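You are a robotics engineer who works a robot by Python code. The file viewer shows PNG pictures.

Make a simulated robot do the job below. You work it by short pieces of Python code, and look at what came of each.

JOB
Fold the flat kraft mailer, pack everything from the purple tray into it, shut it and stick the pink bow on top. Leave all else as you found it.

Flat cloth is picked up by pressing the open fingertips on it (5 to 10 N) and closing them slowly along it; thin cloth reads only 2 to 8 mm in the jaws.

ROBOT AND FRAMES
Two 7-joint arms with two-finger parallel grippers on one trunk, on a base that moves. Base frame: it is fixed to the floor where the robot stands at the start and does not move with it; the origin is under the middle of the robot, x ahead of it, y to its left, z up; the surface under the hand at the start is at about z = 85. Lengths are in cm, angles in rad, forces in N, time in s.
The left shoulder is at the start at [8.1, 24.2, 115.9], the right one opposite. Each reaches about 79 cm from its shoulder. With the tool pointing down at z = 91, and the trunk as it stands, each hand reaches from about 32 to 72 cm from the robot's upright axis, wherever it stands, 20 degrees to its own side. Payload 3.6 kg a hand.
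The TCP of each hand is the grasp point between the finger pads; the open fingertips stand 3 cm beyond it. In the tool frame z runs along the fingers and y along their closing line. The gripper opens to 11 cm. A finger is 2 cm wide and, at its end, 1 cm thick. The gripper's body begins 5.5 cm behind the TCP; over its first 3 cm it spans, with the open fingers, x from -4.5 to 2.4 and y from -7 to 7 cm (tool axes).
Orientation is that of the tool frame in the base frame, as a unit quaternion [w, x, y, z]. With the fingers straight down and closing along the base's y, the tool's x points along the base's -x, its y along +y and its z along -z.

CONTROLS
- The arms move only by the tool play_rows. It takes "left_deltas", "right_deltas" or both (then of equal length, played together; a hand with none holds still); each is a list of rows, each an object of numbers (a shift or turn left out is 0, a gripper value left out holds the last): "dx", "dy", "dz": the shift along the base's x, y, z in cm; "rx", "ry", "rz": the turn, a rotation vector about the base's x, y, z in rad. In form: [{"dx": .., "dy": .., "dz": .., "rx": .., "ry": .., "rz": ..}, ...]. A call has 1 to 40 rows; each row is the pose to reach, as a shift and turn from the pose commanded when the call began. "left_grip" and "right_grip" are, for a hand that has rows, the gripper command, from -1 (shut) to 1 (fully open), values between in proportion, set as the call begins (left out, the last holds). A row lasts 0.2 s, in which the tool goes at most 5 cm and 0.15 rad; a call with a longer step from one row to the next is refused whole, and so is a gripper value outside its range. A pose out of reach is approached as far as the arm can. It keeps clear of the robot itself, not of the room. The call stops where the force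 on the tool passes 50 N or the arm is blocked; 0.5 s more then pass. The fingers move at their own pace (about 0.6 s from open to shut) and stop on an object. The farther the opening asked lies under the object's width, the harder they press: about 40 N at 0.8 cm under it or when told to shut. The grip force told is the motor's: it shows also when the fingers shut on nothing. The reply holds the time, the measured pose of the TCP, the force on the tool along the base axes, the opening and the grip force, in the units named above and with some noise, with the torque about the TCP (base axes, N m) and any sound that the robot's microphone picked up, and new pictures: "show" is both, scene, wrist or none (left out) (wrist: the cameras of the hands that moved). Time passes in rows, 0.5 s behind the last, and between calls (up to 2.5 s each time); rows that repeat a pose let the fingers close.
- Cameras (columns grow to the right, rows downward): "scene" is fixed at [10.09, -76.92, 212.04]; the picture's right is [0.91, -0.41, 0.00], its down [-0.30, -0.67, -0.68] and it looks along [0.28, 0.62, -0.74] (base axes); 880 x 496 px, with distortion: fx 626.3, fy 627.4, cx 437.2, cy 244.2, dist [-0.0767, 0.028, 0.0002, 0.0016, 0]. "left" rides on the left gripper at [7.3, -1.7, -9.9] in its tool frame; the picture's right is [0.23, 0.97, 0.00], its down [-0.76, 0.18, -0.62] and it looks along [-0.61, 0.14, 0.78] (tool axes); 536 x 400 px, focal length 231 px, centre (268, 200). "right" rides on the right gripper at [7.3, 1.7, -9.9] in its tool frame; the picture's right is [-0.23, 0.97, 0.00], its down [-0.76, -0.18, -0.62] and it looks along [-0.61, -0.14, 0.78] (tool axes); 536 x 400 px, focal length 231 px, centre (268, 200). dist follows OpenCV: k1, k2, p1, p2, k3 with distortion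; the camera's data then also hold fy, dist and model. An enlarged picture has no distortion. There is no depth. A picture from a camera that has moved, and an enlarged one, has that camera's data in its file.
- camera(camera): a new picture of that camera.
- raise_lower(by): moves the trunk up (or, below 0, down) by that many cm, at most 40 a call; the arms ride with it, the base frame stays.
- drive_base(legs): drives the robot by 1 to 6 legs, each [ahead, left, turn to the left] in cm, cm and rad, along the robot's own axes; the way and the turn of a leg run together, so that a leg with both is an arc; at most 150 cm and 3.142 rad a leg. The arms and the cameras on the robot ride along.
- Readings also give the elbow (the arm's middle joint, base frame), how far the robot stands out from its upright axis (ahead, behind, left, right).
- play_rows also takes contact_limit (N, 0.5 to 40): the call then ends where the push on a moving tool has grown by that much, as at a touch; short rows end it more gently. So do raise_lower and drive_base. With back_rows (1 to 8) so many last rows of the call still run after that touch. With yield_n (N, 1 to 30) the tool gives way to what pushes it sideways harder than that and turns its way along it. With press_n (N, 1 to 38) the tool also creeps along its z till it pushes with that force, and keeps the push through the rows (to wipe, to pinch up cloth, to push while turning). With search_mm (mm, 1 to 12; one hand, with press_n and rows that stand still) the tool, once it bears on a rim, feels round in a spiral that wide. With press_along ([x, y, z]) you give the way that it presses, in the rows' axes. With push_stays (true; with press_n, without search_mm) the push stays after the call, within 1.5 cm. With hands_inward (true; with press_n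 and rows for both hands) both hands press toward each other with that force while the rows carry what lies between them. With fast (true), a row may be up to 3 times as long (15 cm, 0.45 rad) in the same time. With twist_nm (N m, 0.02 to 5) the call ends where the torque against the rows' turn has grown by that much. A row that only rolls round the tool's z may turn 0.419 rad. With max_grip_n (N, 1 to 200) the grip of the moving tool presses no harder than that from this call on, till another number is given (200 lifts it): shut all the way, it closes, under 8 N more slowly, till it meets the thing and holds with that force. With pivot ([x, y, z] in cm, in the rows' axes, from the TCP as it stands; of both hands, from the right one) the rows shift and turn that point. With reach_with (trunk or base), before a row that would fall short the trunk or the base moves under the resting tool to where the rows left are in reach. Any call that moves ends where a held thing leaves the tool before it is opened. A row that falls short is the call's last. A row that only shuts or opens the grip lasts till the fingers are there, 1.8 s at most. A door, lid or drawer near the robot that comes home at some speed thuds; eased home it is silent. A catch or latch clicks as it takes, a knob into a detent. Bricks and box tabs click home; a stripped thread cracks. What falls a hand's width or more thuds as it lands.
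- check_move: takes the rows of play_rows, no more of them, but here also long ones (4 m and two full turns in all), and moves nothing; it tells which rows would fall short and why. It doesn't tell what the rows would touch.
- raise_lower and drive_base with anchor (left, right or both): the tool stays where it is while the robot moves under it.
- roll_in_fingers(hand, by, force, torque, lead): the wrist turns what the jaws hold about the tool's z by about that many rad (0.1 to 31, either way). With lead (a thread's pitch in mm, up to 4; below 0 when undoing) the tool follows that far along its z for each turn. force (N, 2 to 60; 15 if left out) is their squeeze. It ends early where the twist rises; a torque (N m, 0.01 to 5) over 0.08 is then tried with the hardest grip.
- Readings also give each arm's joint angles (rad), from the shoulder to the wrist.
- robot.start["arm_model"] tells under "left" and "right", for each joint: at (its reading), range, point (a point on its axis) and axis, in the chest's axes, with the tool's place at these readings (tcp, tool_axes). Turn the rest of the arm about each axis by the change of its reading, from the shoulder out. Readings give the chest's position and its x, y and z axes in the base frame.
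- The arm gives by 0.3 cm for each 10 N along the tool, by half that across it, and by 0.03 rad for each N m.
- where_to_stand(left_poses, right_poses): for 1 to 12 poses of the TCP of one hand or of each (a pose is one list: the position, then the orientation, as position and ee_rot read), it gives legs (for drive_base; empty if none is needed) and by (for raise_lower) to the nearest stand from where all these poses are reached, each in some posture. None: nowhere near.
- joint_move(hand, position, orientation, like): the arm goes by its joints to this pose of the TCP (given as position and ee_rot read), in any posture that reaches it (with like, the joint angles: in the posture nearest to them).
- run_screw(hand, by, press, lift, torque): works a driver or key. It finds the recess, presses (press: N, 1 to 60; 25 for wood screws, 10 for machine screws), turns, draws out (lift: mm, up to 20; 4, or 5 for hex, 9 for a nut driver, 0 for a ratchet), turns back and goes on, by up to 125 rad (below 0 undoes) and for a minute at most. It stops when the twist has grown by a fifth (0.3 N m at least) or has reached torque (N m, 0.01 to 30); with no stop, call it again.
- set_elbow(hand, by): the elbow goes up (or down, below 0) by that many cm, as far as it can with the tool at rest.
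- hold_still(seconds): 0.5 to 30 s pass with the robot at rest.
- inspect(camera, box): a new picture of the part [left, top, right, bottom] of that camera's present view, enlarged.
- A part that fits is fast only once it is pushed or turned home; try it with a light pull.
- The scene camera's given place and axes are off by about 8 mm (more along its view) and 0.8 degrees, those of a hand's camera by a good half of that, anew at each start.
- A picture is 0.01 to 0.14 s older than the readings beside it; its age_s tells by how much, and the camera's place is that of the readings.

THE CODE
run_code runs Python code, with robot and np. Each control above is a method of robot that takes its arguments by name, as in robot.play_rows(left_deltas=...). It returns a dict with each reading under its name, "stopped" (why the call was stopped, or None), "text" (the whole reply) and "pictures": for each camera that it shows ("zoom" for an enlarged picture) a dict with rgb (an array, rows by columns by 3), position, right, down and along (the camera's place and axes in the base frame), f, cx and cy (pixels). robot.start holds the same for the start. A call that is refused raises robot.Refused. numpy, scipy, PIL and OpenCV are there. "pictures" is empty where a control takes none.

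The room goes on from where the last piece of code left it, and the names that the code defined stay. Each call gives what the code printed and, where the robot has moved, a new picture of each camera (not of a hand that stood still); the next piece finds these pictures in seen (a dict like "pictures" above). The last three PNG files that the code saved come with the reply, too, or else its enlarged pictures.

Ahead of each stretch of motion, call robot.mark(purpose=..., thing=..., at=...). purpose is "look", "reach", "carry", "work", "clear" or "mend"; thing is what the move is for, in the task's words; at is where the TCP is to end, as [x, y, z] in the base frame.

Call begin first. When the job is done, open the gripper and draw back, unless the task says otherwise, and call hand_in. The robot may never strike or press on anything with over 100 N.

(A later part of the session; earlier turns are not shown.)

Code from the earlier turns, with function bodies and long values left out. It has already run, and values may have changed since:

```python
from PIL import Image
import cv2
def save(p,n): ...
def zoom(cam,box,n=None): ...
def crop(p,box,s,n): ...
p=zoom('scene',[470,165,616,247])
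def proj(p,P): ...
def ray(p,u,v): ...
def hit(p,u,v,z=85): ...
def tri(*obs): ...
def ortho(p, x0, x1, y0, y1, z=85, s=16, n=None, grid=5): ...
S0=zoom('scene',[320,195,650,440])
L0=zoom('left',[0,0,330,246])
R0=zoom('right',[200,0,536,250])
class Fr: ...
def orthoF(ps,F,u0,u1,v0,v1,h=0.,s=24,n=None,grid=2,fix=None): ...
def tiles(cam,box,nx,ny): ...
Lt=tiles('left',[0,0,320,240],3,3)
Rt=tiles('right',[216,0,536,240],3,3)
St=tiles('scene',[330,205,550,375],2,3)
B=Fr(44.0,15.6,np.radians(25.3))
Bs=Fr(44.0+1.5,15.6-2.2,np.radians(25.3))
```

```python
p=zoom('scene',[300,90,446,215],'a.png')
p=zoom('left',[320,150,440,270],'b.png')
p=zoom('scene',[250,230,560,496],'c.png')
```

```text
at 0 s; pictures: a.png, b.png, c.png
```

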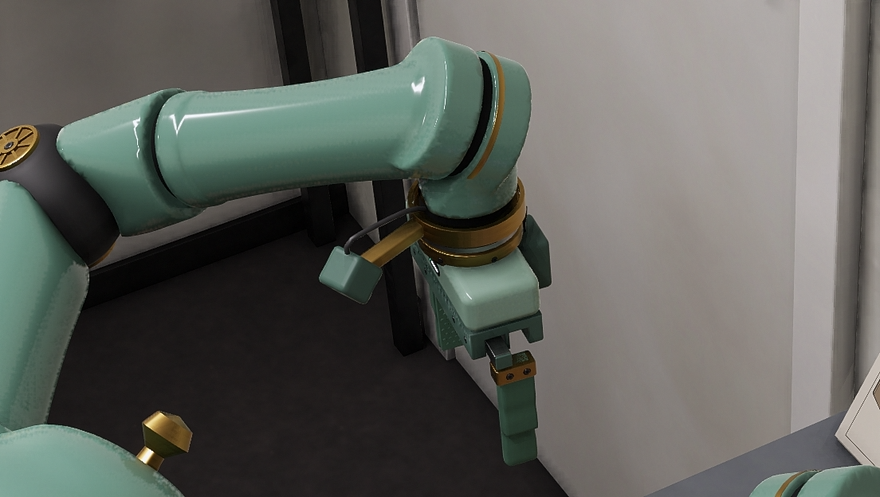

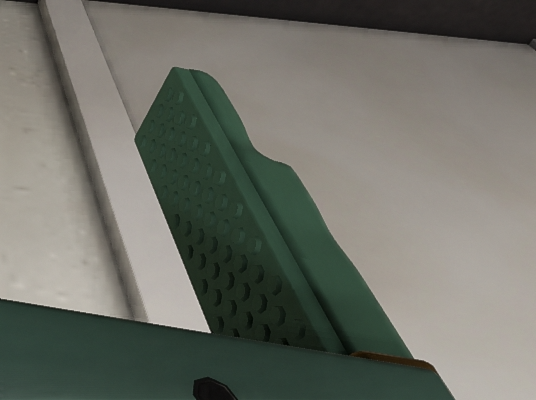

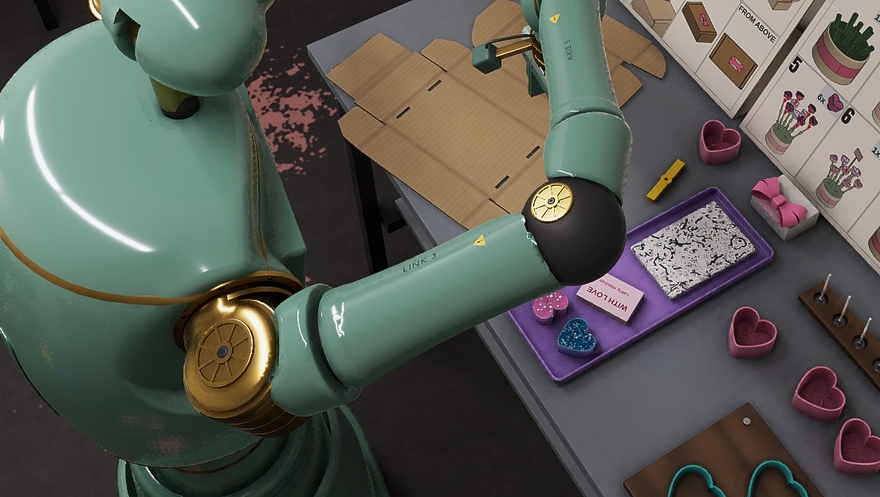

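```python
from scipy.spatial.transform import Rotation as Rot, Slerp
def q2R(q): return Rot.from_quat([q[1],q[2],q[3],q[0]]).as_matrix()
def R2q(R):
    q=Rot.from_matrix(R).as_quat(); return [float(q[3]),float(q[0]),float(q[1]),float(q[2])]
st=robot.start
p=zoom('left',[320,150,470,300])
T=Fr(0,0,0); T.o=np.array(st['left_position']); Rl=q2R(st['left_ee_rot'])
# frame: u=tool z, v=tool y, h = tool x
T.R=np.stack([Rl[:,2],Rl[:,1],Rl[:,0]],1)
orthoF(p,T,-6,4,3,10,h=1.0,s=80,n='a.png',grid=1)
# FK
AM=st['arm_model']
def fk(side,q):
    m=AM[side]; R=np.eye(3); t=np.zeros(3); pts=[]; axs=[]
    for i in range(7):
        a=np.array(m['axis'][i]); a=a/np.linalg.norm(a); c=np.array(m['point'][i])
        pts.append(R@c+t); axs.append(R@a)
        Ri=Rot.from_rotvec(a*(q[i]-m['at'][i])).as_matrix()
        t=R@(c-Ri@c)+t; R=R@Ri
    return R@np.array(m['tcp'])+t, R@np.array(m['tool_axes']).T, np.array(pts), np.array(axs)
C0=np.array(st['chest position']); CR0=np.array(st['chest axes']).T
for s in('left','right'):
    P,R,pts,ax=fk(s,st[s+'_joint angles']); print(C0+CR0@P,(CR0@R).round(2)); print((C0+pts@CR0.T).round(1))
print(robot.check_move(left_deltas=[{'dz':-10}]))
```

```text
[ 43.87690561  36.37451586 108.80518051] [[-1. -0.  0.]
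 [-0.  1. -0.]
 [-0. -0. -1.]]
[[  8.1  17.4 115.9]
 [  8.1  24.2 115.9]
 [ 11.4  32.9 116.1]
 [ 21.8  52.2 117.7]
 [ 30.1  48.7 121.2]
 [ 43.9  36.4 127.8]
 [ 43.9  36.4 122.3]]
[ 48.38171916  -3.34167058 108.07819957] [[-1. -0.  0.]
 [-0.  1.  0.]
 [-0.  0. -1.]]
[[  8.1 -17.4 115.9]
 [  8.1 -24.2 115.9]
 [ 16.3 -26.7 119.6]
 [ 36.4 -29.7 128.2]
 [ 41.9 -21.8 128.6]
 [ 48.4  -3.4 127.1]
 [ 48.4  -3.4 121.6]]
{'stopped': None, 'text': 'every row is in reach', 'every row is in reach': '', 'pictures': {}}
at 0 s; pictures: scene, a.png
```

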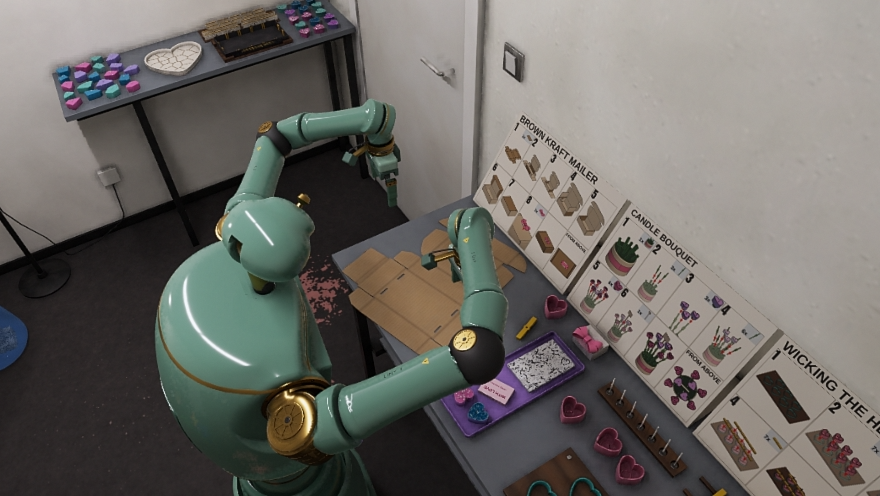

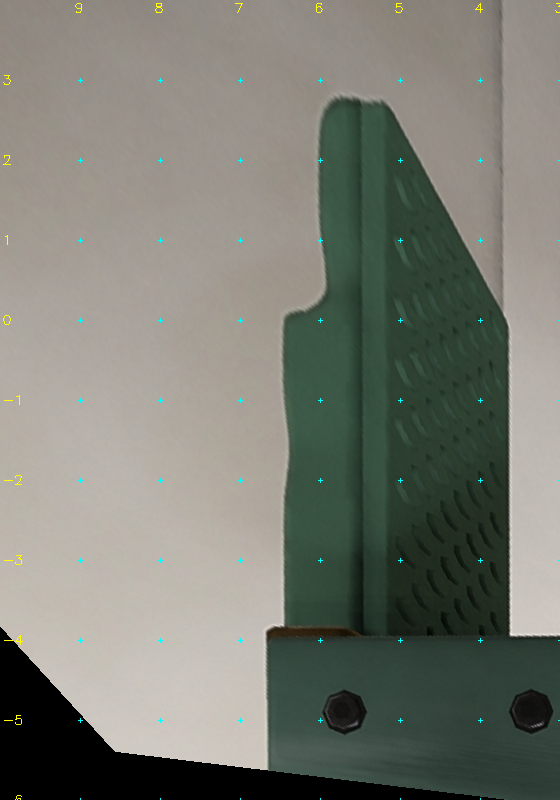

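```python
B=Fr(43.75,15.35,np.radians(25.3),84.8)
RD=np.diag([-1.,1,-1])
def rx(a): return Rot.from_euler('x',a,degrees=True).as_matrix()
def ry(a): return Rot.from_euler('y',a,degrees=True).as_matrix()
def rz(a): return Rot.from_euler('z',a,degrees=True).as_matrix()
def ori(yaw=0,fwd=0,side=0): return rx(side)@ry(-fwd)@rz(yaw)@RD
def pose(p,R,tp=(0,0,3),F=None):
    F=F or B; Rw=F.R@R
    return (F.w(p)-Rw@np.array(tp,float),Rw)
def pl(P): return [float(x) for x in P[0]]+R2q(P[1])
Lp=[pose((-11,8,-1.5),ori(-90,25,-10),(0,-2.5,3)),pose((-4,8,3),ori(-90,25,-10),(0,-2.5,3)),pose((19,13.6,0),ori(0,0,-5),(0,4,3)),pose((0,22.5,0),ori(0,0,-5),(0,4,3)),pose((0,6,6),ori(0,0,-20),(0,4,3)),pose((0,5,0),ori(-90,0,-15))]
Rp=[pose((0,-5,0),ori(90,0,15)),pose((0,-22.5,0),ori(0,0,5),(0,-4,3)),pose((0,-6,6),ori(0,0,20),(0,-4,3))]
r=robot.where_to_stand(left_poses=[pl(p) for p in Lp],right_poses=[pl(p) for p in Rp]); print(r['text'])
for p in Lp: print(p[0].round(1),robot.where_to_stand(left_poses=[pl(p)])['text'])
for p in Rp: print(p[0].round(1),robot.where_to_stand(right_poses=[pl(p)])['text'])
```

```text
legs: [[-7.5, 15.0, 0.0]]
by: -20.0
[31.  18.9 87. ] legs: []
by: 10.0
[37.3 21.9 91.5] legs: []
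by: 10.0
[56.7 32.4 88.1] legs: []
by: -10.0
[35.7 32.3 88.1] legs: []
by: 0.0
[42.4 18.3 95. ] legs: []
by: 0.0
[41.3 20.6 87.7] legs: []
by: 0.0
[46.2 10.1 87.7] legs: []
by: -10.0
[51.8 -1.6 88.1] legs: []
by: -10.0
[45.1 12.4 95. ] legs: []
by: -10.0
at 0 s; pictures: scene
```

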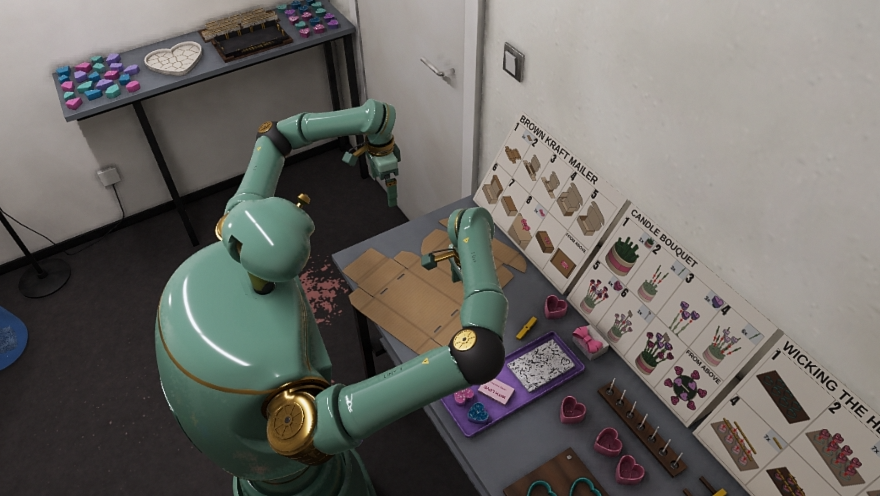

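```python
last=dict(st)
CMD={s:(np.array(st[s+'_position']),q2R(st[s+'_ee_rot'])) for s in('left','right')}
def meas(s): return (np.array(last[s+'_position']),q2R(last[s+'_ee_rot']))
def row(P0,P):
    d=P[0]-P0[0]; r=Rot.from_matrix(P[1]@P0[1].T).as_rotvec()
    return dict(dx=float(d[0]),dy=float(d[1]),dz=float(d[2]),rx=float(r[0]),ry=float(r[1]),rz=float(r[2]))
def chk(L=None,R=None,**k):
    a={}
    if L: a['left_deltas']=[row(CMD['left'],p) for p in L]
    if R: a['right_deltas']=[row(CMD['right'],p) for p in R]
    return robot.check_move(**a,**k)['text']
for d in (46,49,52):
    V=Fr(d,0,0,84.8)
    def P(*a,**k): return pose(*a,F=V,**k)
    Lp=[P((-12,8,8),ori(-90,25,-10),(0,-2.5,3)),P((-11,8,-1.5),ori(-90,25,-10),(0,-2.5,3)),P((-4,8,3),ori(-90,25,-10),(0,-2.5,3)),P((10,13.6,8),ori(0,10,-5),(0,4,3)),P((19,13.6,0),ori(0,15,-5),(0,4,3)),P((0,22.5,0),ori(0,0,-5),(0,4,3)),P((0,6,6),ori(0,0,-20),(0,4,3))]
    Rp=[P((0,-5,0),ori(90,0,15))]*len(Lp)
    print(d,chk(Lp,Rp))
```

```text
46 left hand would fall short: row 1, 2 (row 1: joint 4 at its end (1 is at the shoulder); short by 9.2 cm and 0.471 rad; another posture of the arm reaches the last pose; with reach_with the robot looks for a place from which the rows are in reach)
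right hand would fall short: row 1, 2, 3, 4, 5, 6, 7 (row 1: joint 7 at its end (1 is at the shoulder); short by 8.3 cm and 0.663 rad; another posture of the arm reaches the last pose; with reach_with the robot looks for a place from which the rows are in reach)
49 right hand would fall short: row 1, 2, 3, 4, 5, 6, 7 (row 1: joint 7 at its end (1 is at the shoulder); short by 10.1 cm and 0.785 rad; another posture of the arm reaches the last pose; with reach_with the robot looks for a place from which the rows are in reach)
52 right hand would fall short: row 1, 2, 3, 4, 5, 6, 7 (row 1: joint 7 at its end (1 is at the shoulder); short by 10.7 cm and 0.82 rad; another posture of the arm reaches the last pose; with reach_with the robot looks for a place from which the rows are in reach)
at 0 s; pictures: scene
```

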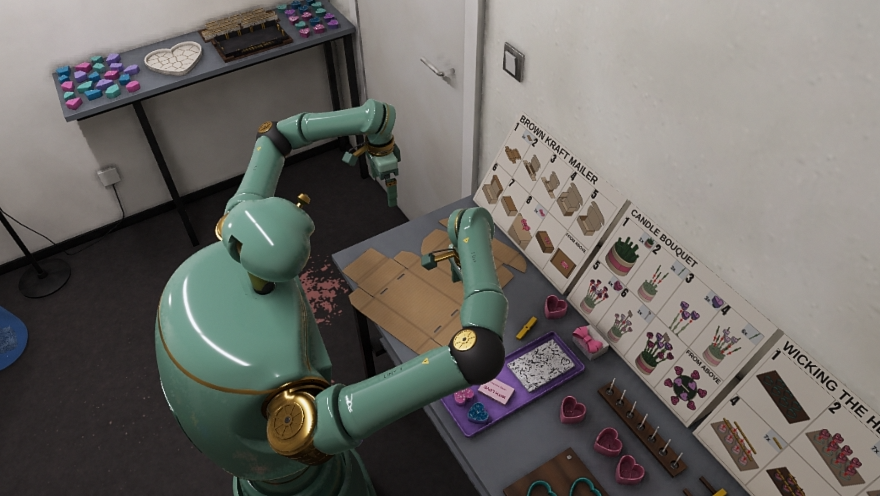

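```python
from scipy.optimize import least_squares
def rodr(a,t):
    K=np.array([[0,-a[2],a[1]],[a[2],0,-a[0]],[-a[1],a[0],0]]); return np.eye(3)+np.sin(t)*K+(1-np.cos(t))*K@K
_M={s:(np.array(AM[s]['axis'])/np.linalg.norm(AM[s]['axis'],axis=1)[:,None],np.array(AM[s]['point']),np.array(AM[s]['at']),np.array(AM[s]['tcp']),Rot.from_matrix(np.array(AM[s]['tool_axes']).T).as_matrix(),np.array(AM[s]['range'])) for s in AM}
def fkw(s,q,C=None):
    A,Pn,at,tcp,TR,_=_M[s]; C=C or (C0,CR0); R=C[1].copy(); t=C[0].copy(); pts=[];axs=[]
    for i in range(7):
        pts.append(R@Pn[i]+t); axs.append(R@A[i]); Ri=rodr(A[i],q[i]-at[i]); t=R@(Pn[i]-Ri@Pn[i])+t; R=R@Ri
    return R@tcp+t,R@TR,np.array(pts),np.array(axs)
def ik(s,P,q0,ez=118,C=None,lim=True):
    rg=_M[s][5]
    def f(q):
        p,R,pts,_=fkw(s,q,C)
        return np.r_[p-P[0],30*Rot.from_matrix(R@P[1].T).as_rotvec(),0.03*(pts[3,2]-ez)]
    lo,hi=rg[:,0].copy(),rg[:,1].copy()
    if not lim: lo[[4,6]]=-7;hi[[4,6]]=7
    r=least_squares(f,np.clip(q0,lo+1e-3,hi-1e-3),bounds=(lo,hi))
    return r.x,np.linalg.norm(r.fun[:6]),fkw(s,r.x,C)[2][3]
V=Fr(49,0,0,84.8)
def P(*a,**k): return pose(*a,F=V,**k)
seeds={'left':[[1.8,1.0,-1.3,1.7,2.6,-2,1.6],[1.8,1.0,-1.3,1.7,1.0,2,-1.6]],'right':[[1.8,1.0,-1.3,1.7,-1.7,2,-2.4],[1.8,1.0,-1.3,1.7,2.6,-2,1.6]]}
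for s,sg in(('left',1),('right',-1)):
  for sd in seeds[s]:
    print(s,sd)
    q=np.array(sd)
    for nm,p,o in [('c0',(0,5,0),(0,0,-10)),('c-90',(0,5,0),(-90,0,-15)),('front',(-11,8,-1),(-90,25,-10)),('wing',(19,10,0),(0,15,-5)),('side',(0,19,0),(0,0,-5)),('sidein',(0,6,5),(0,0,-45)),('sideout',(0,8,1),(0,0,20)),('tilt',(0,5,0),(0,40,0)),('c+45',(0,5,0),(45,0,0))]:
        q,e,el=ik(s,P((p[0],p[1]*sg,p[2]),ori(o[0]*sg,o[1],o[2]*sg)),q,lim=False,ez=118); print('  ',nm,q.round(2),round(e,2),el.round(0))
```

```text
left [1.8, 1.0, -1.3, 1.7, 2.6, -2, 1.6]
   c0 [ 1.86  0.37 -2.02  1.67  2.02 -1.16  1.54] 0.0 [ 38.  33. 118.]
   c-90 [ 1.86  0.42 -2.04  1.69  2.02 -1.04 -0.12] 0.0 [ 38.  34. 118.]
   front [ 1.88  0.42 -2.23  2.4   1.07 -1.4   1.12] 0.0 [ 37.  35. 118.]
   wing [ 1.88  0.08 -2.37  0.91  2.38 -0.95  0.92] 0.0 [ 39.  25. 118.]
   side [ 1.88  0.71 -2.05  1.79  2.   -1.28  1.39] 0.0 [ 33.  43. 118.]
   sidein [ 1.88  0.7  -2.11  1.78  2.52 -0.62  0.64] 0.0 [ 33.  42. 118.]
   sideout [ 1.85  0.12 -2.03  1.48  2.2  -1.79  1.89] 0.0 [ 39.  25. 118.]
   tilt [ 1.87  0.22 -2.2   2.06  1.14 -1.55  2.62] 0.0 [ 39.  29. 118.]
   c+45 [ 1.85  0.26 -2.01  1.6   2.06 -1.37  2.46] 0.0 [ 39.  30. 118.]
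left [1.8, 1.0, -1.3, 1.7, 1.0, 2, -1.6]
   c0 [ 1.86  0.37 -2.03  1.67 -1.75  1.16 -2.23] 0.0 [ 38.  33. 118.]
   c-90 [ 1.86  0.42 -2.04  1.69 -1.68  1.04 -3.82] 0.0 [ 38.  34. 118.]
   front [ 1.88  0.42 -2.23  2.4  -2.87  1.4  -2.82] 0.0 [ 37.  35. 118.]
   wing [ 1.88  0.08 -2.37  0.91 -1.27  0.95 -2.72] 0.0 [ 39.  25. 118.]
   side [ 1.88  0.71 -2.05  1.79 -1.86  1.28 -2.47] 0.0 [ 33.  43. 118.]
   sidein [ 1.88  0.7  -2.11  1.78 -0.94  0.62 -2.82] 0.0 [ 33.  42. 118.]
   sideout [ 1.85  0.12 -2.03  1.48 -2.06  1.79 -2.37] 0.0 [ 39.  25. 118.]
   tilt [ 1.87  0.22 -2.2   2.06 -2.91  1.55 -1.43] 0.0 [ 39.  29. 118.]
   c+45 [ 1.85  0.26 -2.01  1.6  -1.86  1.37 -1.46] 0.0 [ 39.  30. 118.]
right [1.8, 1.0, -1.3, 1.7, -1.7, 2, -2.4]
   c0 [ 1.86  0.37 -2.02  1.66 -1.75  1.16 -2.23] 0.0 [ 38. -33. 118.]
   c-90 [ 1.86  0.42 -2.04  1.69 -1.68  1.04 -3.82] 0.0 [ 38. -34. 118.]
   front [ 1.88  0.42 -2.23  2.4  -2.87  1.4  -2.82] 0.0 [ 37. -35. 118.]
   wing [ 1.88  0.08 -2.37  0.91 -1.27  0.95 -2.73] 0.0 [ 39. -25. 118.]
   side [ 1.88  0.71 -2.05  1.79 -1.86  1.28 -2.47] 0.0 [ 33. -43. 118.]
   sidein [ 1.88  0.7  -2.11  1.78 -0.94  0.62 -2.82] 0.0 [ 33. -42. 118.]
   sideout [ 1.85  0.12 -2.03  1.48 -2.06  1.79 -2.37] 0.0 [ 39. -25. 118.]
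   tilt [ 1.87  0.21 -2.2   2.06 -2.91  1.55 -1.43] 0.0 [ 39. -29. 118.]
   c+45 [ 1.85  0.26 -2.01  1.59 -1.86  1.37 -1.46] 0.0 [ 39. -30. 118.]
right [1.8, 1.0, -1.3, 1.7, 2.6, -2, 1.6]
   c0 [ 1.86  0.37 -2.02  1.66  2.03 -1.16  1.54] 0.0 [ 38. -33. 118.]
   c-90 [ 1.86  0.42 -2.04  1.69  2.02 -1.04 -0.12] 0.0 [ 38. -34. 118.]
   front [ 1.88  0.42 -2.23  2.4   1.07 -1.4   1.12] 0.0 [ 37. -35. 118.]
   wing [ 1.88  0.08 -2.38  0.9   2.38 -0.95  0.92] 0.0 [ 39. -25. 118.]
   side [ 1.88  0.71 -2.05  1.79  2.   -1.28  1.39] 0.0 [ 33. -43. 118.]
   sidein [ 1.88  0.7  -2.11  1.78  2.52 -0.62  0.64] 0.0 [ 33. -42. 118.]
   sideout [ 1.85  0.12 -2.03  1.48  2.2  -1.79  1.88] 0.0 [ 39. -25. 118.]
   tilt [ 1.87  0.21 -2.2   2.06  1.14 -1.55  2.62] 0.0 [ 39. -29. 118.]
   c+45 [ 1.85  0.26 -2.01  1.59  2.06 -1.37  2.46] 0.0 [ 39. -30. 118.]
at 0 s; pictures: none, as the robot has not moved
```

```python
def upd(r,sync=()):
    for k,v in r.items():
        if k not in('pictures',): last[k]=v
    for s in sync: CMD[s]=meas(s)
    return r
def rep(r=None):
    r=r or last
    if r.get('stopped'): print('STOPPED:',r['stopped'])
    for s in('left','right'):
        if s+'_position' in r:
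            p,R=meas(s); tip=B.l(p+3*R[:,2]); f=np.array(r[s+'_contact_force'])@B.R
            print(s,'tip',tip.round(2),'F',f.round(1),'T',(np.array(r[s+'_torque'])@B.R).round(2),'w',r[s+'_grip_width'],'gf',r[s+'_finger_force'],'q',np.round(r[s+'_joint angles'],2),'el',np.round(r[s+'_elbow']))
    for l in r['text'].split('\n'):
        if not any(l.startswith(k) for k in('left_','right_','time_s','trunk','robot x','stands','chest')): print('  |',l)
robot.mark(purpose='reach',thing='flat kraft mailer',at=[45,12,108])
r=upd(robot.drive_base(legs=[[-1.7,-5.4,0.444]]),('left','right')); print(r['text'])
```

```text
time_s: 2.0
left_position: [23.55, 46.25, 108.67]
left_ee_rot: [0.0, -0.221, 0.975, -0.001]
left_contact_force: [-0.1, -0.5, -0.5]
left_torque: [-0.03, -0.01, 0.01]
left_grip_width: 11.0
left_finger_force: 0.1
left_joint angles: [1.813, 1.201, -1.265, 1.901, 2.679, -2.464, 1.688]
left_elbow: [-3.31, 51.17, 117.76]
right_position: [44.62, 12.46, 108.04]
right_ee_rot: [-0.001, -0.222, 0.975, 0.0]
right_contact_force: [1.0, 0.5, -0.4]
right_torque: [0.02, -0.01, 0.01]
right_grip_width: 10.99
right_finger_force: 0.0
right_joint angles: [2.171, 0.265, -1.78, 1.56, -1.717, 1.803, -2.471]
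right_elbow: [45.24, -16.49, 127.92]
trunk travel left (down, up): [-27.5, 48.8]
robot x, y, heading: [-0.19, -5.26, 0.446]
stands out: [54.3, 30.2, 59.3, 36.1]
chest position: [5.17, -2.75, 116.17]
chest axes: [[0.8888, 0.425, -0.1713], [-0.4315, 0.9021, -0.0004], [0.1544, 0.0742, 0.9852]]
at 2 s; pictures: scene, right, left
```

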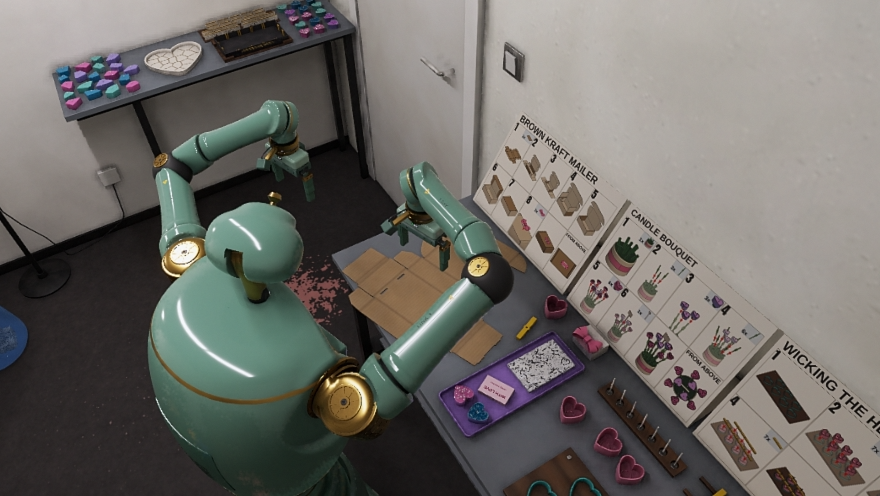

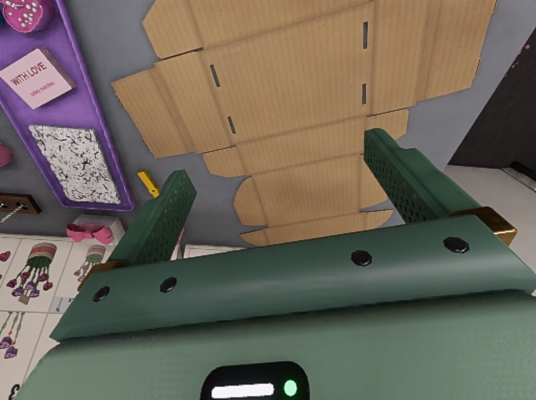

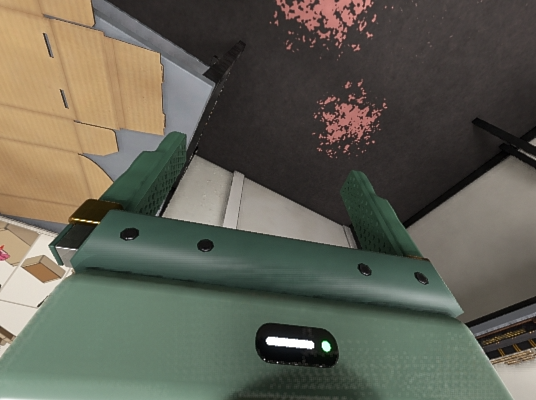

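```python
Rt2=tiles('right',[0,0,536,260],4,3); Lt2=tiles('left',[0,0,220,260],2,3)
orthoF(Rt2,B,-14,34,-30,26,h=.2,n='a.png',s=22);orthoF(Lt2,B,-14,34,-26,26,h=.2,n='b.png',s=16)
def slots(ps,F,h=.2,guess=None):
    out={}
    for (a,b) in [(1,1),(-1,1),(1,-1),(-1,-1)]:
        u,v=3.2*a,9.07*b
        for p in ps:
            c=proj(p,F.w([[u+x,v+y,h] for x in(-1.9,1.9) for y in(-.9,.9)]))
            if c.min()<0 or c[:,0].max()>p['rgb'].shape[1] or c[:,1].max()>p['rgb'].shape[0]: continue
            im=orthoF(p,F,u-1.9,u+1.9,v-.9,v+.9,h=h,s=60,grid=0).astype(float)
            k=im[...,0]-im[...,2]; m=(k<0.5*np.median(k)).astype(np.uint8)
            n,lab,stt,cen=cv2.connectedComponentsWithStats(m)
            if n<2: continue
            i=1+np.argmax(stt[1:,4]); 
            if not 2500<stt[i,4]<6000: continue
            X=np.array([u+1.9-(cen[i,1]+.5)/60,v+.9-(cen[i,0]+.5)/60,h])
            out[(a,b)]=(p,proj(p,F.w(X)),X,stt[i,2:4]/60); break
    return out
OBS={}
Bs=Fr(43.75+1.5,15.35-2.2,np.radians(25.3),84.8)
for nm,ps,F in(('L0',Lt,B),('R0',Rt,B),('R1',Rt2,B),('L1',Lt2,B),('S',St,Bs)):
    o=slots(ps,F); OBS[nm]=o; print(nm,{k:(v[2][:2].round(2).tolist(),v[3].round(2).tolist()) for k,v in o.items()})
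```

```text
L0 {(1, 1): ([3.36, 9.19], [0.47, 2.52])}
R0 {(-1, -1): ([-3.17, -9.21], [0.48, 2.6])}
R1 {(1, 1): ([3.14, 9.35], [0.48, 2.6]), (-1, 1): ([-3.39, 9.3], [0.48, 2.6]), (1, -1): ([3.28, -9.15], [0.47, 2.6]), (-1, -1): ([-3.26, -9.19], [0.47, 2.6])}
L1 {(1, 1): ([2.84, 9.71], [0.45, 2.5]), (-1, 1): ([-3.5, 9.68], [0.47, 2.52])}
S {(1, 1): ([3.28, 9.15], [0.47, 2.57]), (-1, 1): ([-3.18, 9.15], [0.47, 2.57]), (1, -1): ([3.42, -8.99], [0.47, 2.58])}
at 2 s; pictures: a.png, b.png
```

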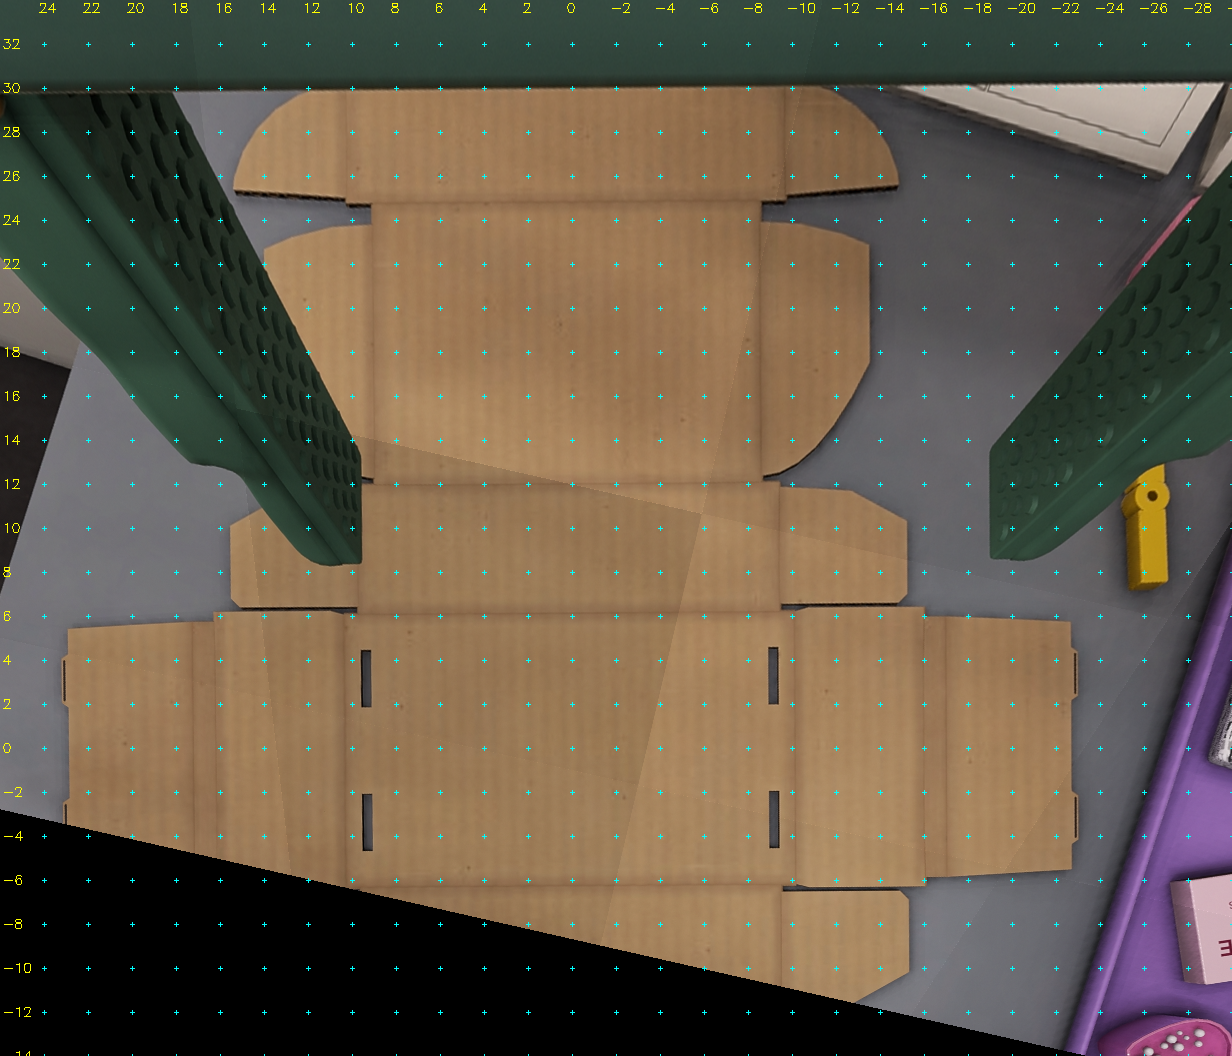

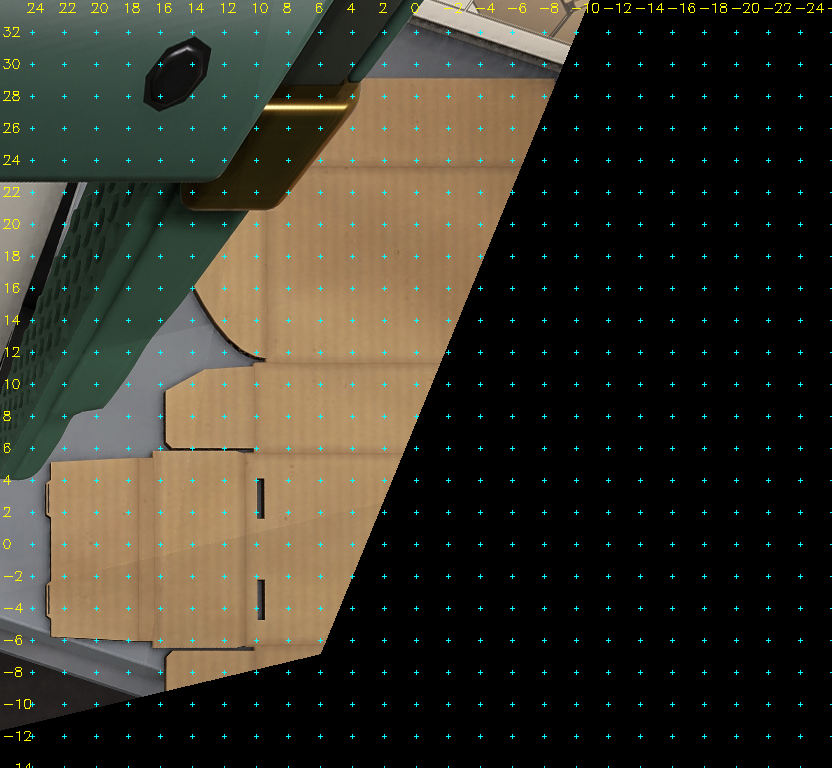

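```python
def seglen(a,b,v,w): return max(np.linalg.norm(b[0]-a[0])/v,Rot.from_matrix(b[1]@a[1].T).magnitude()/w,1e-6)
def plan(P0,wps,v,w):
    Ps=[P0]+list(wps); t=np.r_[0,np.cumsum([seglen(Ps[i],Ps[i+1],v,w) for i in range(len(wps))])]
    sl=Slerp(t,Rot.from_matrix([p[1] for p in Ps])); X=np.array([p[0] for p in Ps])
    def at(f):
        s=min(max(f,0),1)*t[-1]; return (np.array([np.interp(s,t,X[:,k]) for k in range(3)]),sl(s).as_matrix())
    return t[-1],at
def ease(N):
    sp=np.ones(N)
    if N>=4: sp[0]=.55; sp[-1]=.4
    if N>=7: sp[1]=.85; sp[-2]=.75
    return np.cumsum(sp)/sp.sum(),sp.sum()
LOG=[]
def rows(L=None,R=None,v=4.,w=.135,hold=0,n=None):
    pls={s:plan(CMD[s],W,v,w) for s,W in(('left',L),('right',R)) if W}
    T=max(p[0] for p in pls.values()); N=n or 1
    while ease(N)[1]<T: N+=1
    fs=list(ease(N)[0])+[1]*hold
    return {s:[p[1](f) for f in fs] for s,p in pls.items()}
def gw(w): return float(np.clip(w/5.5-1,-1,1))
def play(ps,lg=None,rg=None,dry=False,quiet=False,force=False,**k):
    a={s+'_deltas':[row(CMD[s],p) for p in ps[s]] for s in ps}
    t=robot.check_move(**a)['text']
    if dry: print(len(list(ps.values())[0]),'rows:',t); return t
    if 'every row is in reach' not in t and not force: raise RuntimeError(t)
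    if lg is not None: a['left_grip']=gw(lg)
    if rg is not None: a['right_grip']=gw(rg)
    r=upd(robot.play_rows(**a,**k)); LOG.append(r['text'])
    for s in ps: CMD[s]=meas(s) if (r['stopped'] or 'press_n' in k or 'yield_n' in k) else ps[s][-1]
    if not quiet: rep(r)
    return r
def go(L=None,R=None,v=4.,w=.135,hold=0,n=None,**k): return play(rows(L,R,v,w,hold,n),**k)
def mark(purpose,thing,P): robot.mark(purpose=purpose,thing=thing,at=[float(x) for x in P[0]])
RP=pose((0.3,-7.5,1.4),ori(0,10,0))
LA=pose((-13.2,8.5,5),ori(-90,25,-10),(0,-3,3))
print(go([LA],[RP],dry=True))
mark('reach','flat kraft mailer',LA)
go([LA],[RP],lg=6);
```

```text
14 rows: every row is in reach
every row is in reach
left tip [-10.54   8.83   6.41] F [ 0.6  0.4 -0.2] T [ 0.   -0.02 -0.03] w 6.01 gf 0.1 q [ 1.14  0.6  -1.23  2.5   1.6  -2.3   0.91] el [ 10.  44. 101.]
right tip [ 0.19 -7.54  1.43] F [ 0.2 -0.3 -0.3] T [ 0.   -0.01 -0.02] w 10.99 gf 0.0 q [ 1.86  0.4  -1.97  1.83 -2.13  1.39 -2.06] el [ 48. -20. 118.]
  | left joints allow a turn about the tool's z of: [4.014, -2.094]
  | right joints allow a turn about the tool's z of: [5.585, -1.047]
at 6 s; pictures: scene, right, left
```

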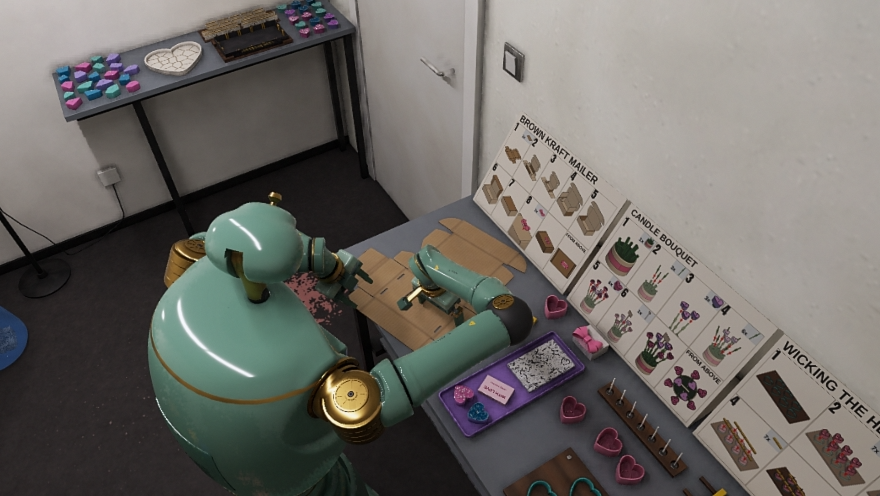

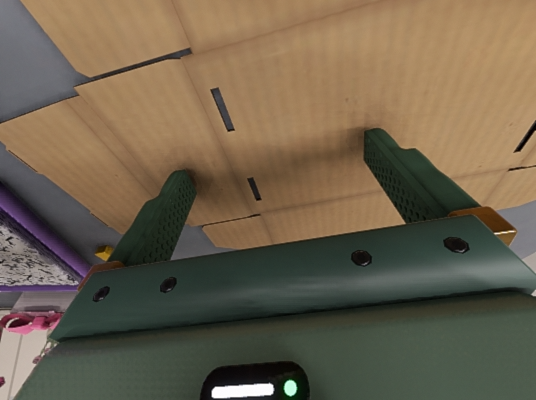

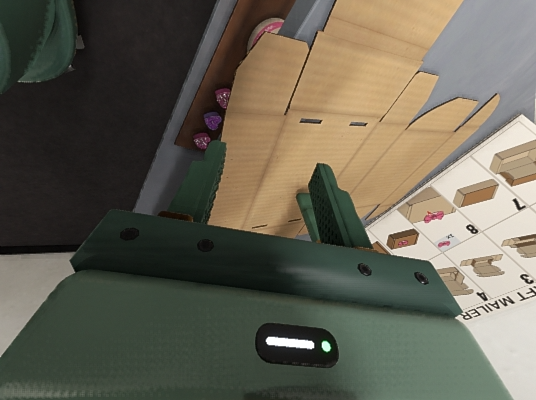

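```python
Rt3=tiles('right',[0,0,536,260],3,2); Lt3=tiles('left',[180,0,536,260],3,2)
FR=robot.camera(camera='right')['pictures']['right']; FL=robot.camera(camera='left')['pictures']['left']
for nm,ps,F in(('R2',Rt3+[FR],B),('L2',Lt3+[FL],B)):
    o=slots(ps,F); OBS[nm]=o; print(nm,{k:(v[2][:2].round(2).tolist(),v[3].round(2).tolist()) for k,v in o.items()})
orthoF(Lt3,B,-18,20,-12,26,h=.2,n='b.png',s=24)
POSE={'L2':meas('left'),'R2':meas('right')}
mark('work','flat kraft mailer',pose((0.3,-7.5,0.3),ori(0,10,0)))
r=play({'right':[CMD['right']]*5},press_n=9,press_along=[0,0,-1],push_stays=True)
```

```text
R2 {(1, -1): ([3.24, -9.2], [0.47, 2.63]), (-1, -1): ([-3.39, -9.24], [0.45, 2.58])}
L2 {(1, 1): ([3.15, 8.55], [0.43, 2.48]), (-1, 1): ([-3.2, 8.54], [0.45, 2.5]), (1, -1): ([4.75, -8.66], [1.47, 1.03])}
left tip [-10.59   8.82   6.42] F [ 0.7  0.5 -0.1] T [-0.01 -0.03  0.  ] w 6.01 gf 0.1 q [ 1.14  0.6  -1.23  2.5   1.6  -2.3   0.91] el [ 11.  43. 101.]
right tip [ 0.26 -7.61  0.66] F [-1.9 -2.3  8.4] T [-0.06  0.07  0.03] w 10.98 gf 0.0 q [ 1.85  0.39 -1.98  1.82 -2.15  1.38 -2.05] el [ 48. -20. 118.]
  | right joints allow a turn about the tool's z of: [5.585, -1.047]
at 7 s; pictures: scene, right, b.png
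```

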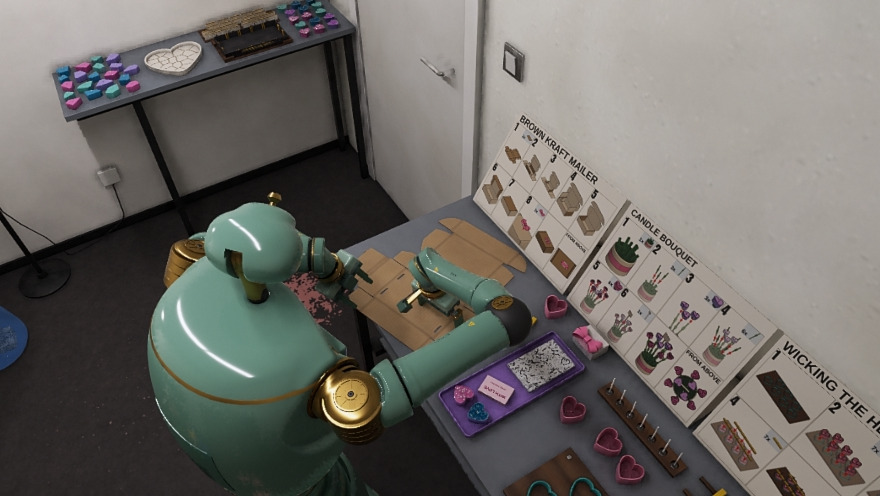

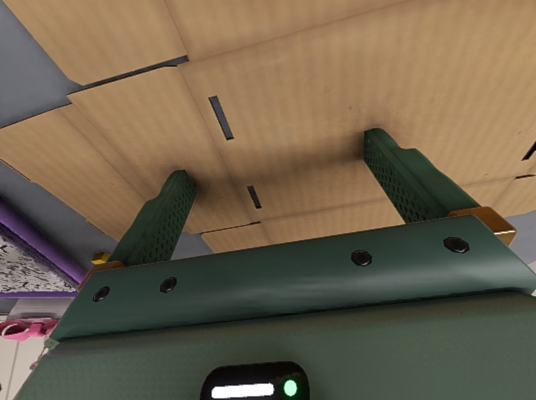

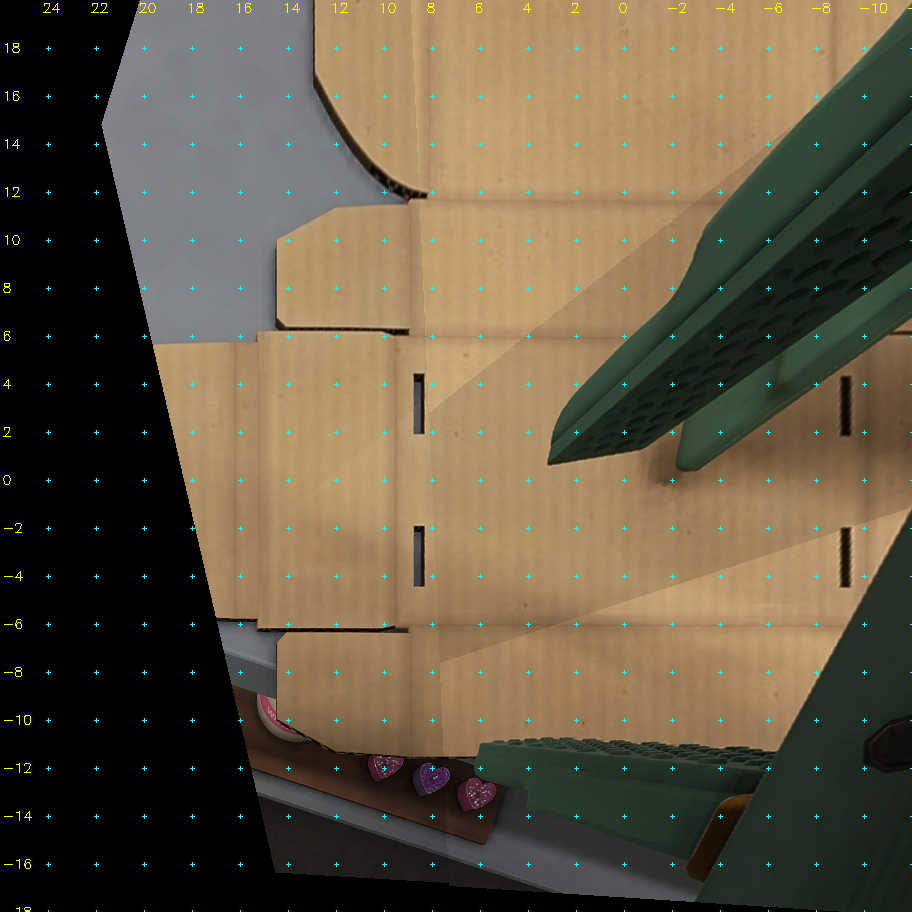

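```python
B=Fr(43.75,15.35,np.radians(25.3),85.03); TH=0.27
feat=[(3.14,9.35),(-3.39,9.3),(3.28,-9.15),(-3.26,-9.19),(5.45,22.9),(5.75,-22.65),(-5.5,-22.7),(10.1,15.5),(10.3,-15.2),(-10.2,-15.3),(25.45,15.35),(25.6,-14.8),(22.9,-13.5),(6.2,16.3),(6.45,-16.0),(-6.25,-16.05),(6.3,9.9),(6.4,-9.6),(-6.3,-9.6),(24.3,9.1),(24.4,-8.6)]
B0=Fr(43.75,15.35,np.radians(25.3),84.8)
def kr(im):
    im=im.astype(np.float32); k=(im[...,0]-im[...,2]); return np.clip(k/ max(np.percentile(k,92),20),0,.7).astype(np.float32)
def best(ps,F,u,v,a,b,h):
    for p in ps:
        c=proj(p,F.w([[u+x,v+y,h] for x in(-a,a) for y in(-b,b)]))
        if c.min()>1 and c[:,0].max()<p['rgb'].shape[1]-1 and c[:,1].max()<p['rgb'].shape[0]-1: return p
sc=30; TPL=[]
for i,(u,v) in enumerate(feat):
    a=1.7 if i<4 else .8
    TPL.append((kr(orthoF(Rt2,B0,u-a,u+a,v-.8,v+.8,h=.2,s=sc,grid=0)),a))
def match(ps,F,h,m=1.3):
    out={}
    for i,(u,v) in enumerate(feat):
        t,a=TPL[i]
        im=orthoF(ps,F,u-a-m,u+a+m,v-.8-m,v+.8+m,h=h,s=sc,grid=0)
        r=cv2.matchTemplate(kr(im),t,cv2.TM_CCOEFF_NORMED); _,mx,_,(c,rr)=cv2.minMaxLoc(r)
        if mx<.85 or min(c,rr)<1 or c>=r.shape[1]-1 or rr>=r.shape[0]-1: continue
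        sub=im[rr:rr+t.shape[0],c:c+t.shape[1]].astype(int)
        if (sub.sum(2)==0).mean()>0.01 or ((sub[...,1]-sub[...,0])>12).mean()>.01: continue
        X=np.array([u+m-rr/sc,v+m-c/sc,h]); out[i]=(ps[0],proj(ps[0],F.w(X)),X,mx)
    return out
St2=tiles('scene',[330,205,550,375],2,3)
VIEWS={'L0':('left',Lt),'L1':('left',Lt2),'L2':('left',Lt3),'R0':('right',Rt),'R1':('right',Rt2),'R2':('right',Rt3),'S':('scene',St),'S2':('scene',St2)}
MO={k:match(ps,Bs if c=='scene' else B0,.2) for k,(c,ps) in VIEWS.items()}
for k in MO: print(k,sorted(MO[k]))
def camfix(p,d):
    R=np.stack([p['right'],p['down'],p['along']],1); U,_,Vt=np.linalg.svd(R); R=U@Vt
    q=dict(p); q['position']=p['position']+R@d[:3]; R=R@Rot.from_rotvec(d[3:]).as_matrix()
    q['right'],q['down'],q['along']=R[:,0],R[:,1],R[:,2]; return q
ci={'left':0,'right':1,'scene':2}
def res(x,pr=False):
    D=x[:18].reshape(3,6); zt=x[18]; X=x[19:].reshape(-1,2); o=[]
    for k,(c,_) in VIEWS.items():
        e=[]
        for i,(p,uv,_,_) in MO[k].items():
            e+=list((hit(camfix(p,D[ci[c]]),*uv,zt)[:2]-X[i])/.05)
        if pr: print(k,np.round(np.array(e)*.05,2))
        o+=e
    sg=np.array([[.3]*3+[.006]*3]*2+[[.8]*3+[.012]*3])
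    return np.r_[o,(D/sg).ravel(),(zt-85.3)/.07]
x0=np.r_[np.zeros(18),85.3,B0.w([(u,v,0) for u,v in feat])[:,:2].ravel()]
sol=least_squares(res,x0,loss='soft_l1'); res(sol.x,True)
CAL=dict(zip(ci,sol.x[:18].reshape(3,6))); print(CAL,sol.x[18])
XF=B.l(np.c_[sol.x[19:].reshape(-1,2),np.full(len(feat),85.3)]); print(XF[:,:2].round(2))
```

```text
L0 [0, 2, 4, 7, 8, 10, 13, 14, 16, 17, 19]
L1 [0, 1, 7, 13, 16]
L2 [0, 1, 3, 7, 10, 13, 16, 19, 20]
R0 [2, 3, 5, 6, 8, 9, 11, 14, 15, 17, 18]
R1 [0, 1, 2, 3, 4, 5, 6, 7, 8, 9, 10, 11, 12, 13, 14, 15, 16, 17, 18, 19, 20]
R2 [2, 3, 5, 8, 14, 15, 16, 17, 18]
S [0, 1, 2, 3, 4, 7, 10, 11, 12, 13, 16, 18, 20]
S2 [0, 1, 3, 4, 6, 7, 10, 11, 12, 13, 17, 18, 19, 20]
L0 [ 0.04 -0.01  0.03 -0.02  0.02 -0.05  0.   -0.02 -0.01 -0.03  0.01  0.
  0.03  0.    0.01 -0.02  0.04  0.03  0.    0.02 -0.02  0.02]
L1 [-0.02 -0.02 -0.01 -0.01 -0.05 -0.04 -0.03  0.03 -0.05  0.03]
L2 [ 0.    0.01 -0.01 -0.02  0.02 -0.03  0.04  0.01 -0.05 -0.01 -0.01  0.04
 -0.01 -0.    0.02  0.05 -0.01 -0.03]
R0 [-0.01  0.04 -0.02  0.02 -0.01  0.03 -0.51 -0.01  0.01  0.01  0.01 -0.01
  0.06 -0.02 -0.    0.01 -0.42 -0.06  0.01 -0.01 -0.02  0.03]
R1 [-0.01  0.01  0.01  0.02  0.   -0.01  0.01 -0.02  0.    0.01  0.01  0.01
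  0.    1.04  0.01  0.01 -0.01 -0.01 -0.01  0.01 -0.03  0.01 -0.   -0.01
  0.04 -0.01  0.01  0.    0.01 -0.02 -0.   -0.01  0.01  0.01  0.   -0.02
  0.03 -0.   -0.02 -0.03 -0.    0.03]
R2 [ 0.01 -0.02  0.01 -0.02  0.   -0.05  0.01  0.02 -0.02  0.03  0.61  0.86
 -0.   -0.05 -0.02  0.   -0.02  0.  ]
S [-0.01  0.   -0.    0.02 -0.04  0.02 -0.03  0.03 -0.01  0.02 -0.    0.02
  0.03 -0.   -0.02  0.01 -0.02  0.01 -0.   -0.04  0.   -0.03  0.   -0.01
  0.01  0.  ]
S2 [-0.01  0.    0.01 -0.01  0.01  0.01 -0.01  0.02  0.25 -0.05 -0.    0.02
  0.03 -0.   -0.02  0.01 -0.02  0.01 -0.   -0.04  0.   -0.    0.   -0.01
  0.03 -0.04  0.01  0.  ]
{'left': array([-0.19092649,  0.1803975 , -1.1041983 , -0.00597391, -0.00189708,
       -0.00184934]), 'right': array([-0.35244588,  0.24628731, -0.07157248,  0.00659316, -0.00735774,
        0.00270539]), 'scene': array([-0.54795205, -0.24495834, -0.78529117,  0.00369207, -0.00893668,
        0.0069419 ])} 85.27493734786484
[[  2.98   8.75]
 [ -3.52   8.77]
 [  3.02  -9.64]
 [ -3.49  -9.64]
 [  5.35  22.19]
 [  5.38 -23.14]
 [ -6.27 -24.1 ]
 [  9.9   14.8 ]
 [  9.96 -15.7 ]
 [-11.5  -16.25]
 [ 25.06  14.48]
 [ 25.07 -15.36]
 [ 22.38 -14.03]
 [  6.04  15.64]
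 [  6.12 -16.47]
 [ -7.45 -17.02]
 [  6.1    9.28]
 [  6.12 -10.1 ]
 [ -6.56 -10.04]
 [ 23.92   8.35]
 [ 23.9   -9.24]]
at 7 s; pictures: 103_zoom.png, 104_zoom.png, 105_zoom.png
```

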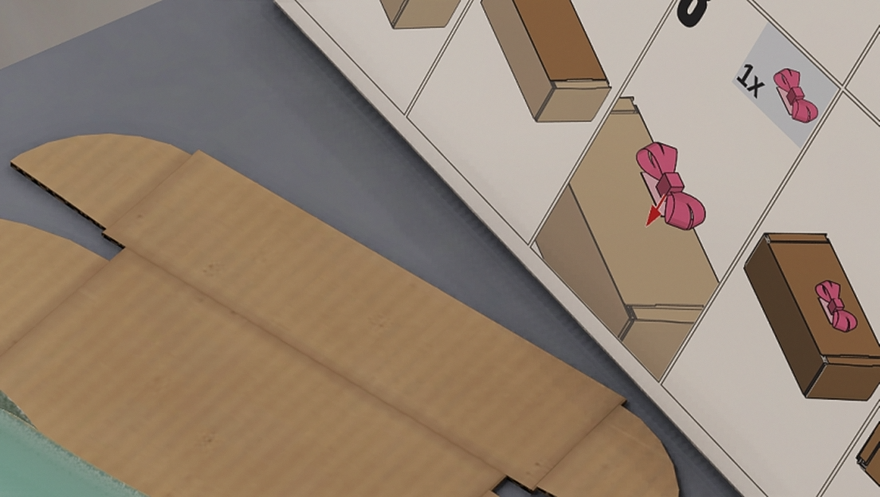

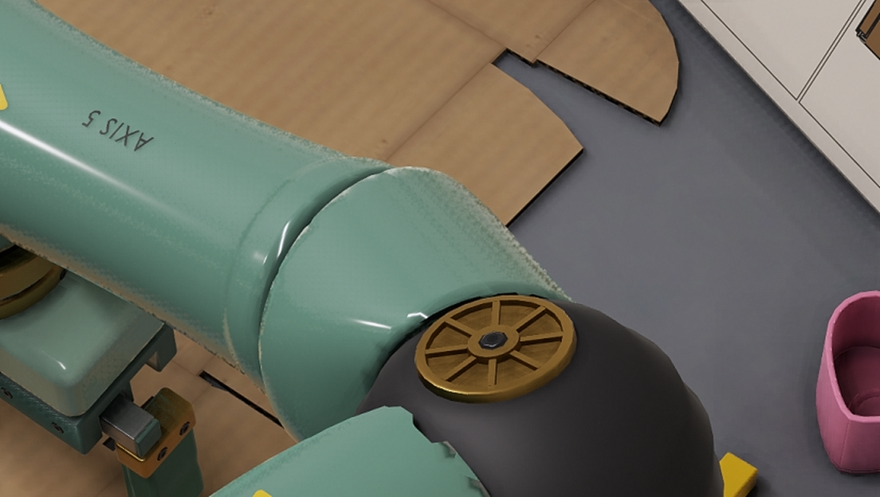

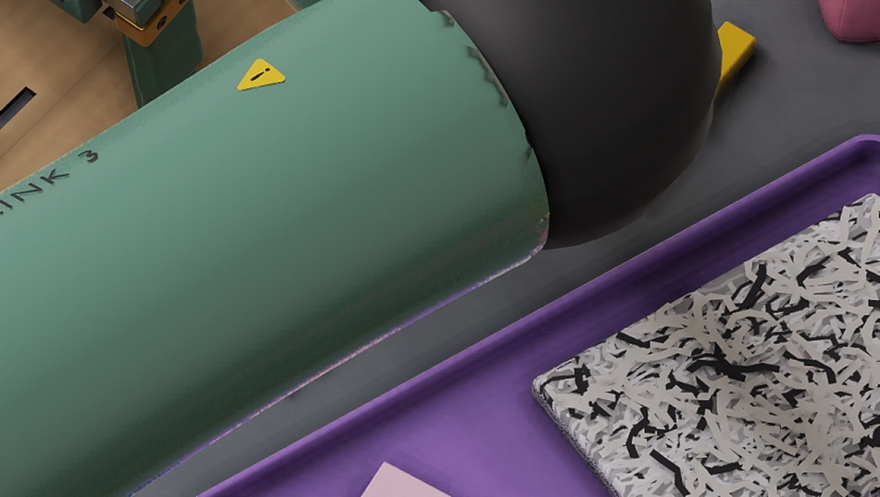

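```python
o=B.w([-0.25,-0.435,0]); B=Fr(o[0],o[1],np.radians(25.35),85.0)
def fx(cam,p): return camfix(p,CAL[cam])
def Z(cam,box,n=None): return fx(cam,zoom(cam,box,n))
def TL(cam,box,nx,ny): return [fx(cam,p) for p in tiles(cam,box,nx,ny)]
def toolF(s):
    P,R=meas(s); T=Fr(0,0,0); T.o=P; T.R=np.stack([R[:,2],R[:,1],R[:,0]],1); return T
a=orthoF([fx('left',p) for p in Lt3],toolF('left'),-5,4,-7,7,h=1.0,s=60,grid=1)
b=orthoF(TL('right',[100,100,536,260],3,1),toolF('right'),-5,4,-7,7,h=1.0,s=60,grid=1)
Image.fromarray(np.vstack([a,b])).save('a.png')
orthoF([fx('right',p) for p in Rt2],B,-13,31,-24,2,h=.27,s=40,n='b.png',grid=1)
orthoF([fx('left',p) for p in Lt3],B,-18,14,-2,24,h=.27,s=36,n='c.png',grid=1);
```

```text
at 7 s; pictures: a.png, b.png, c.png
```

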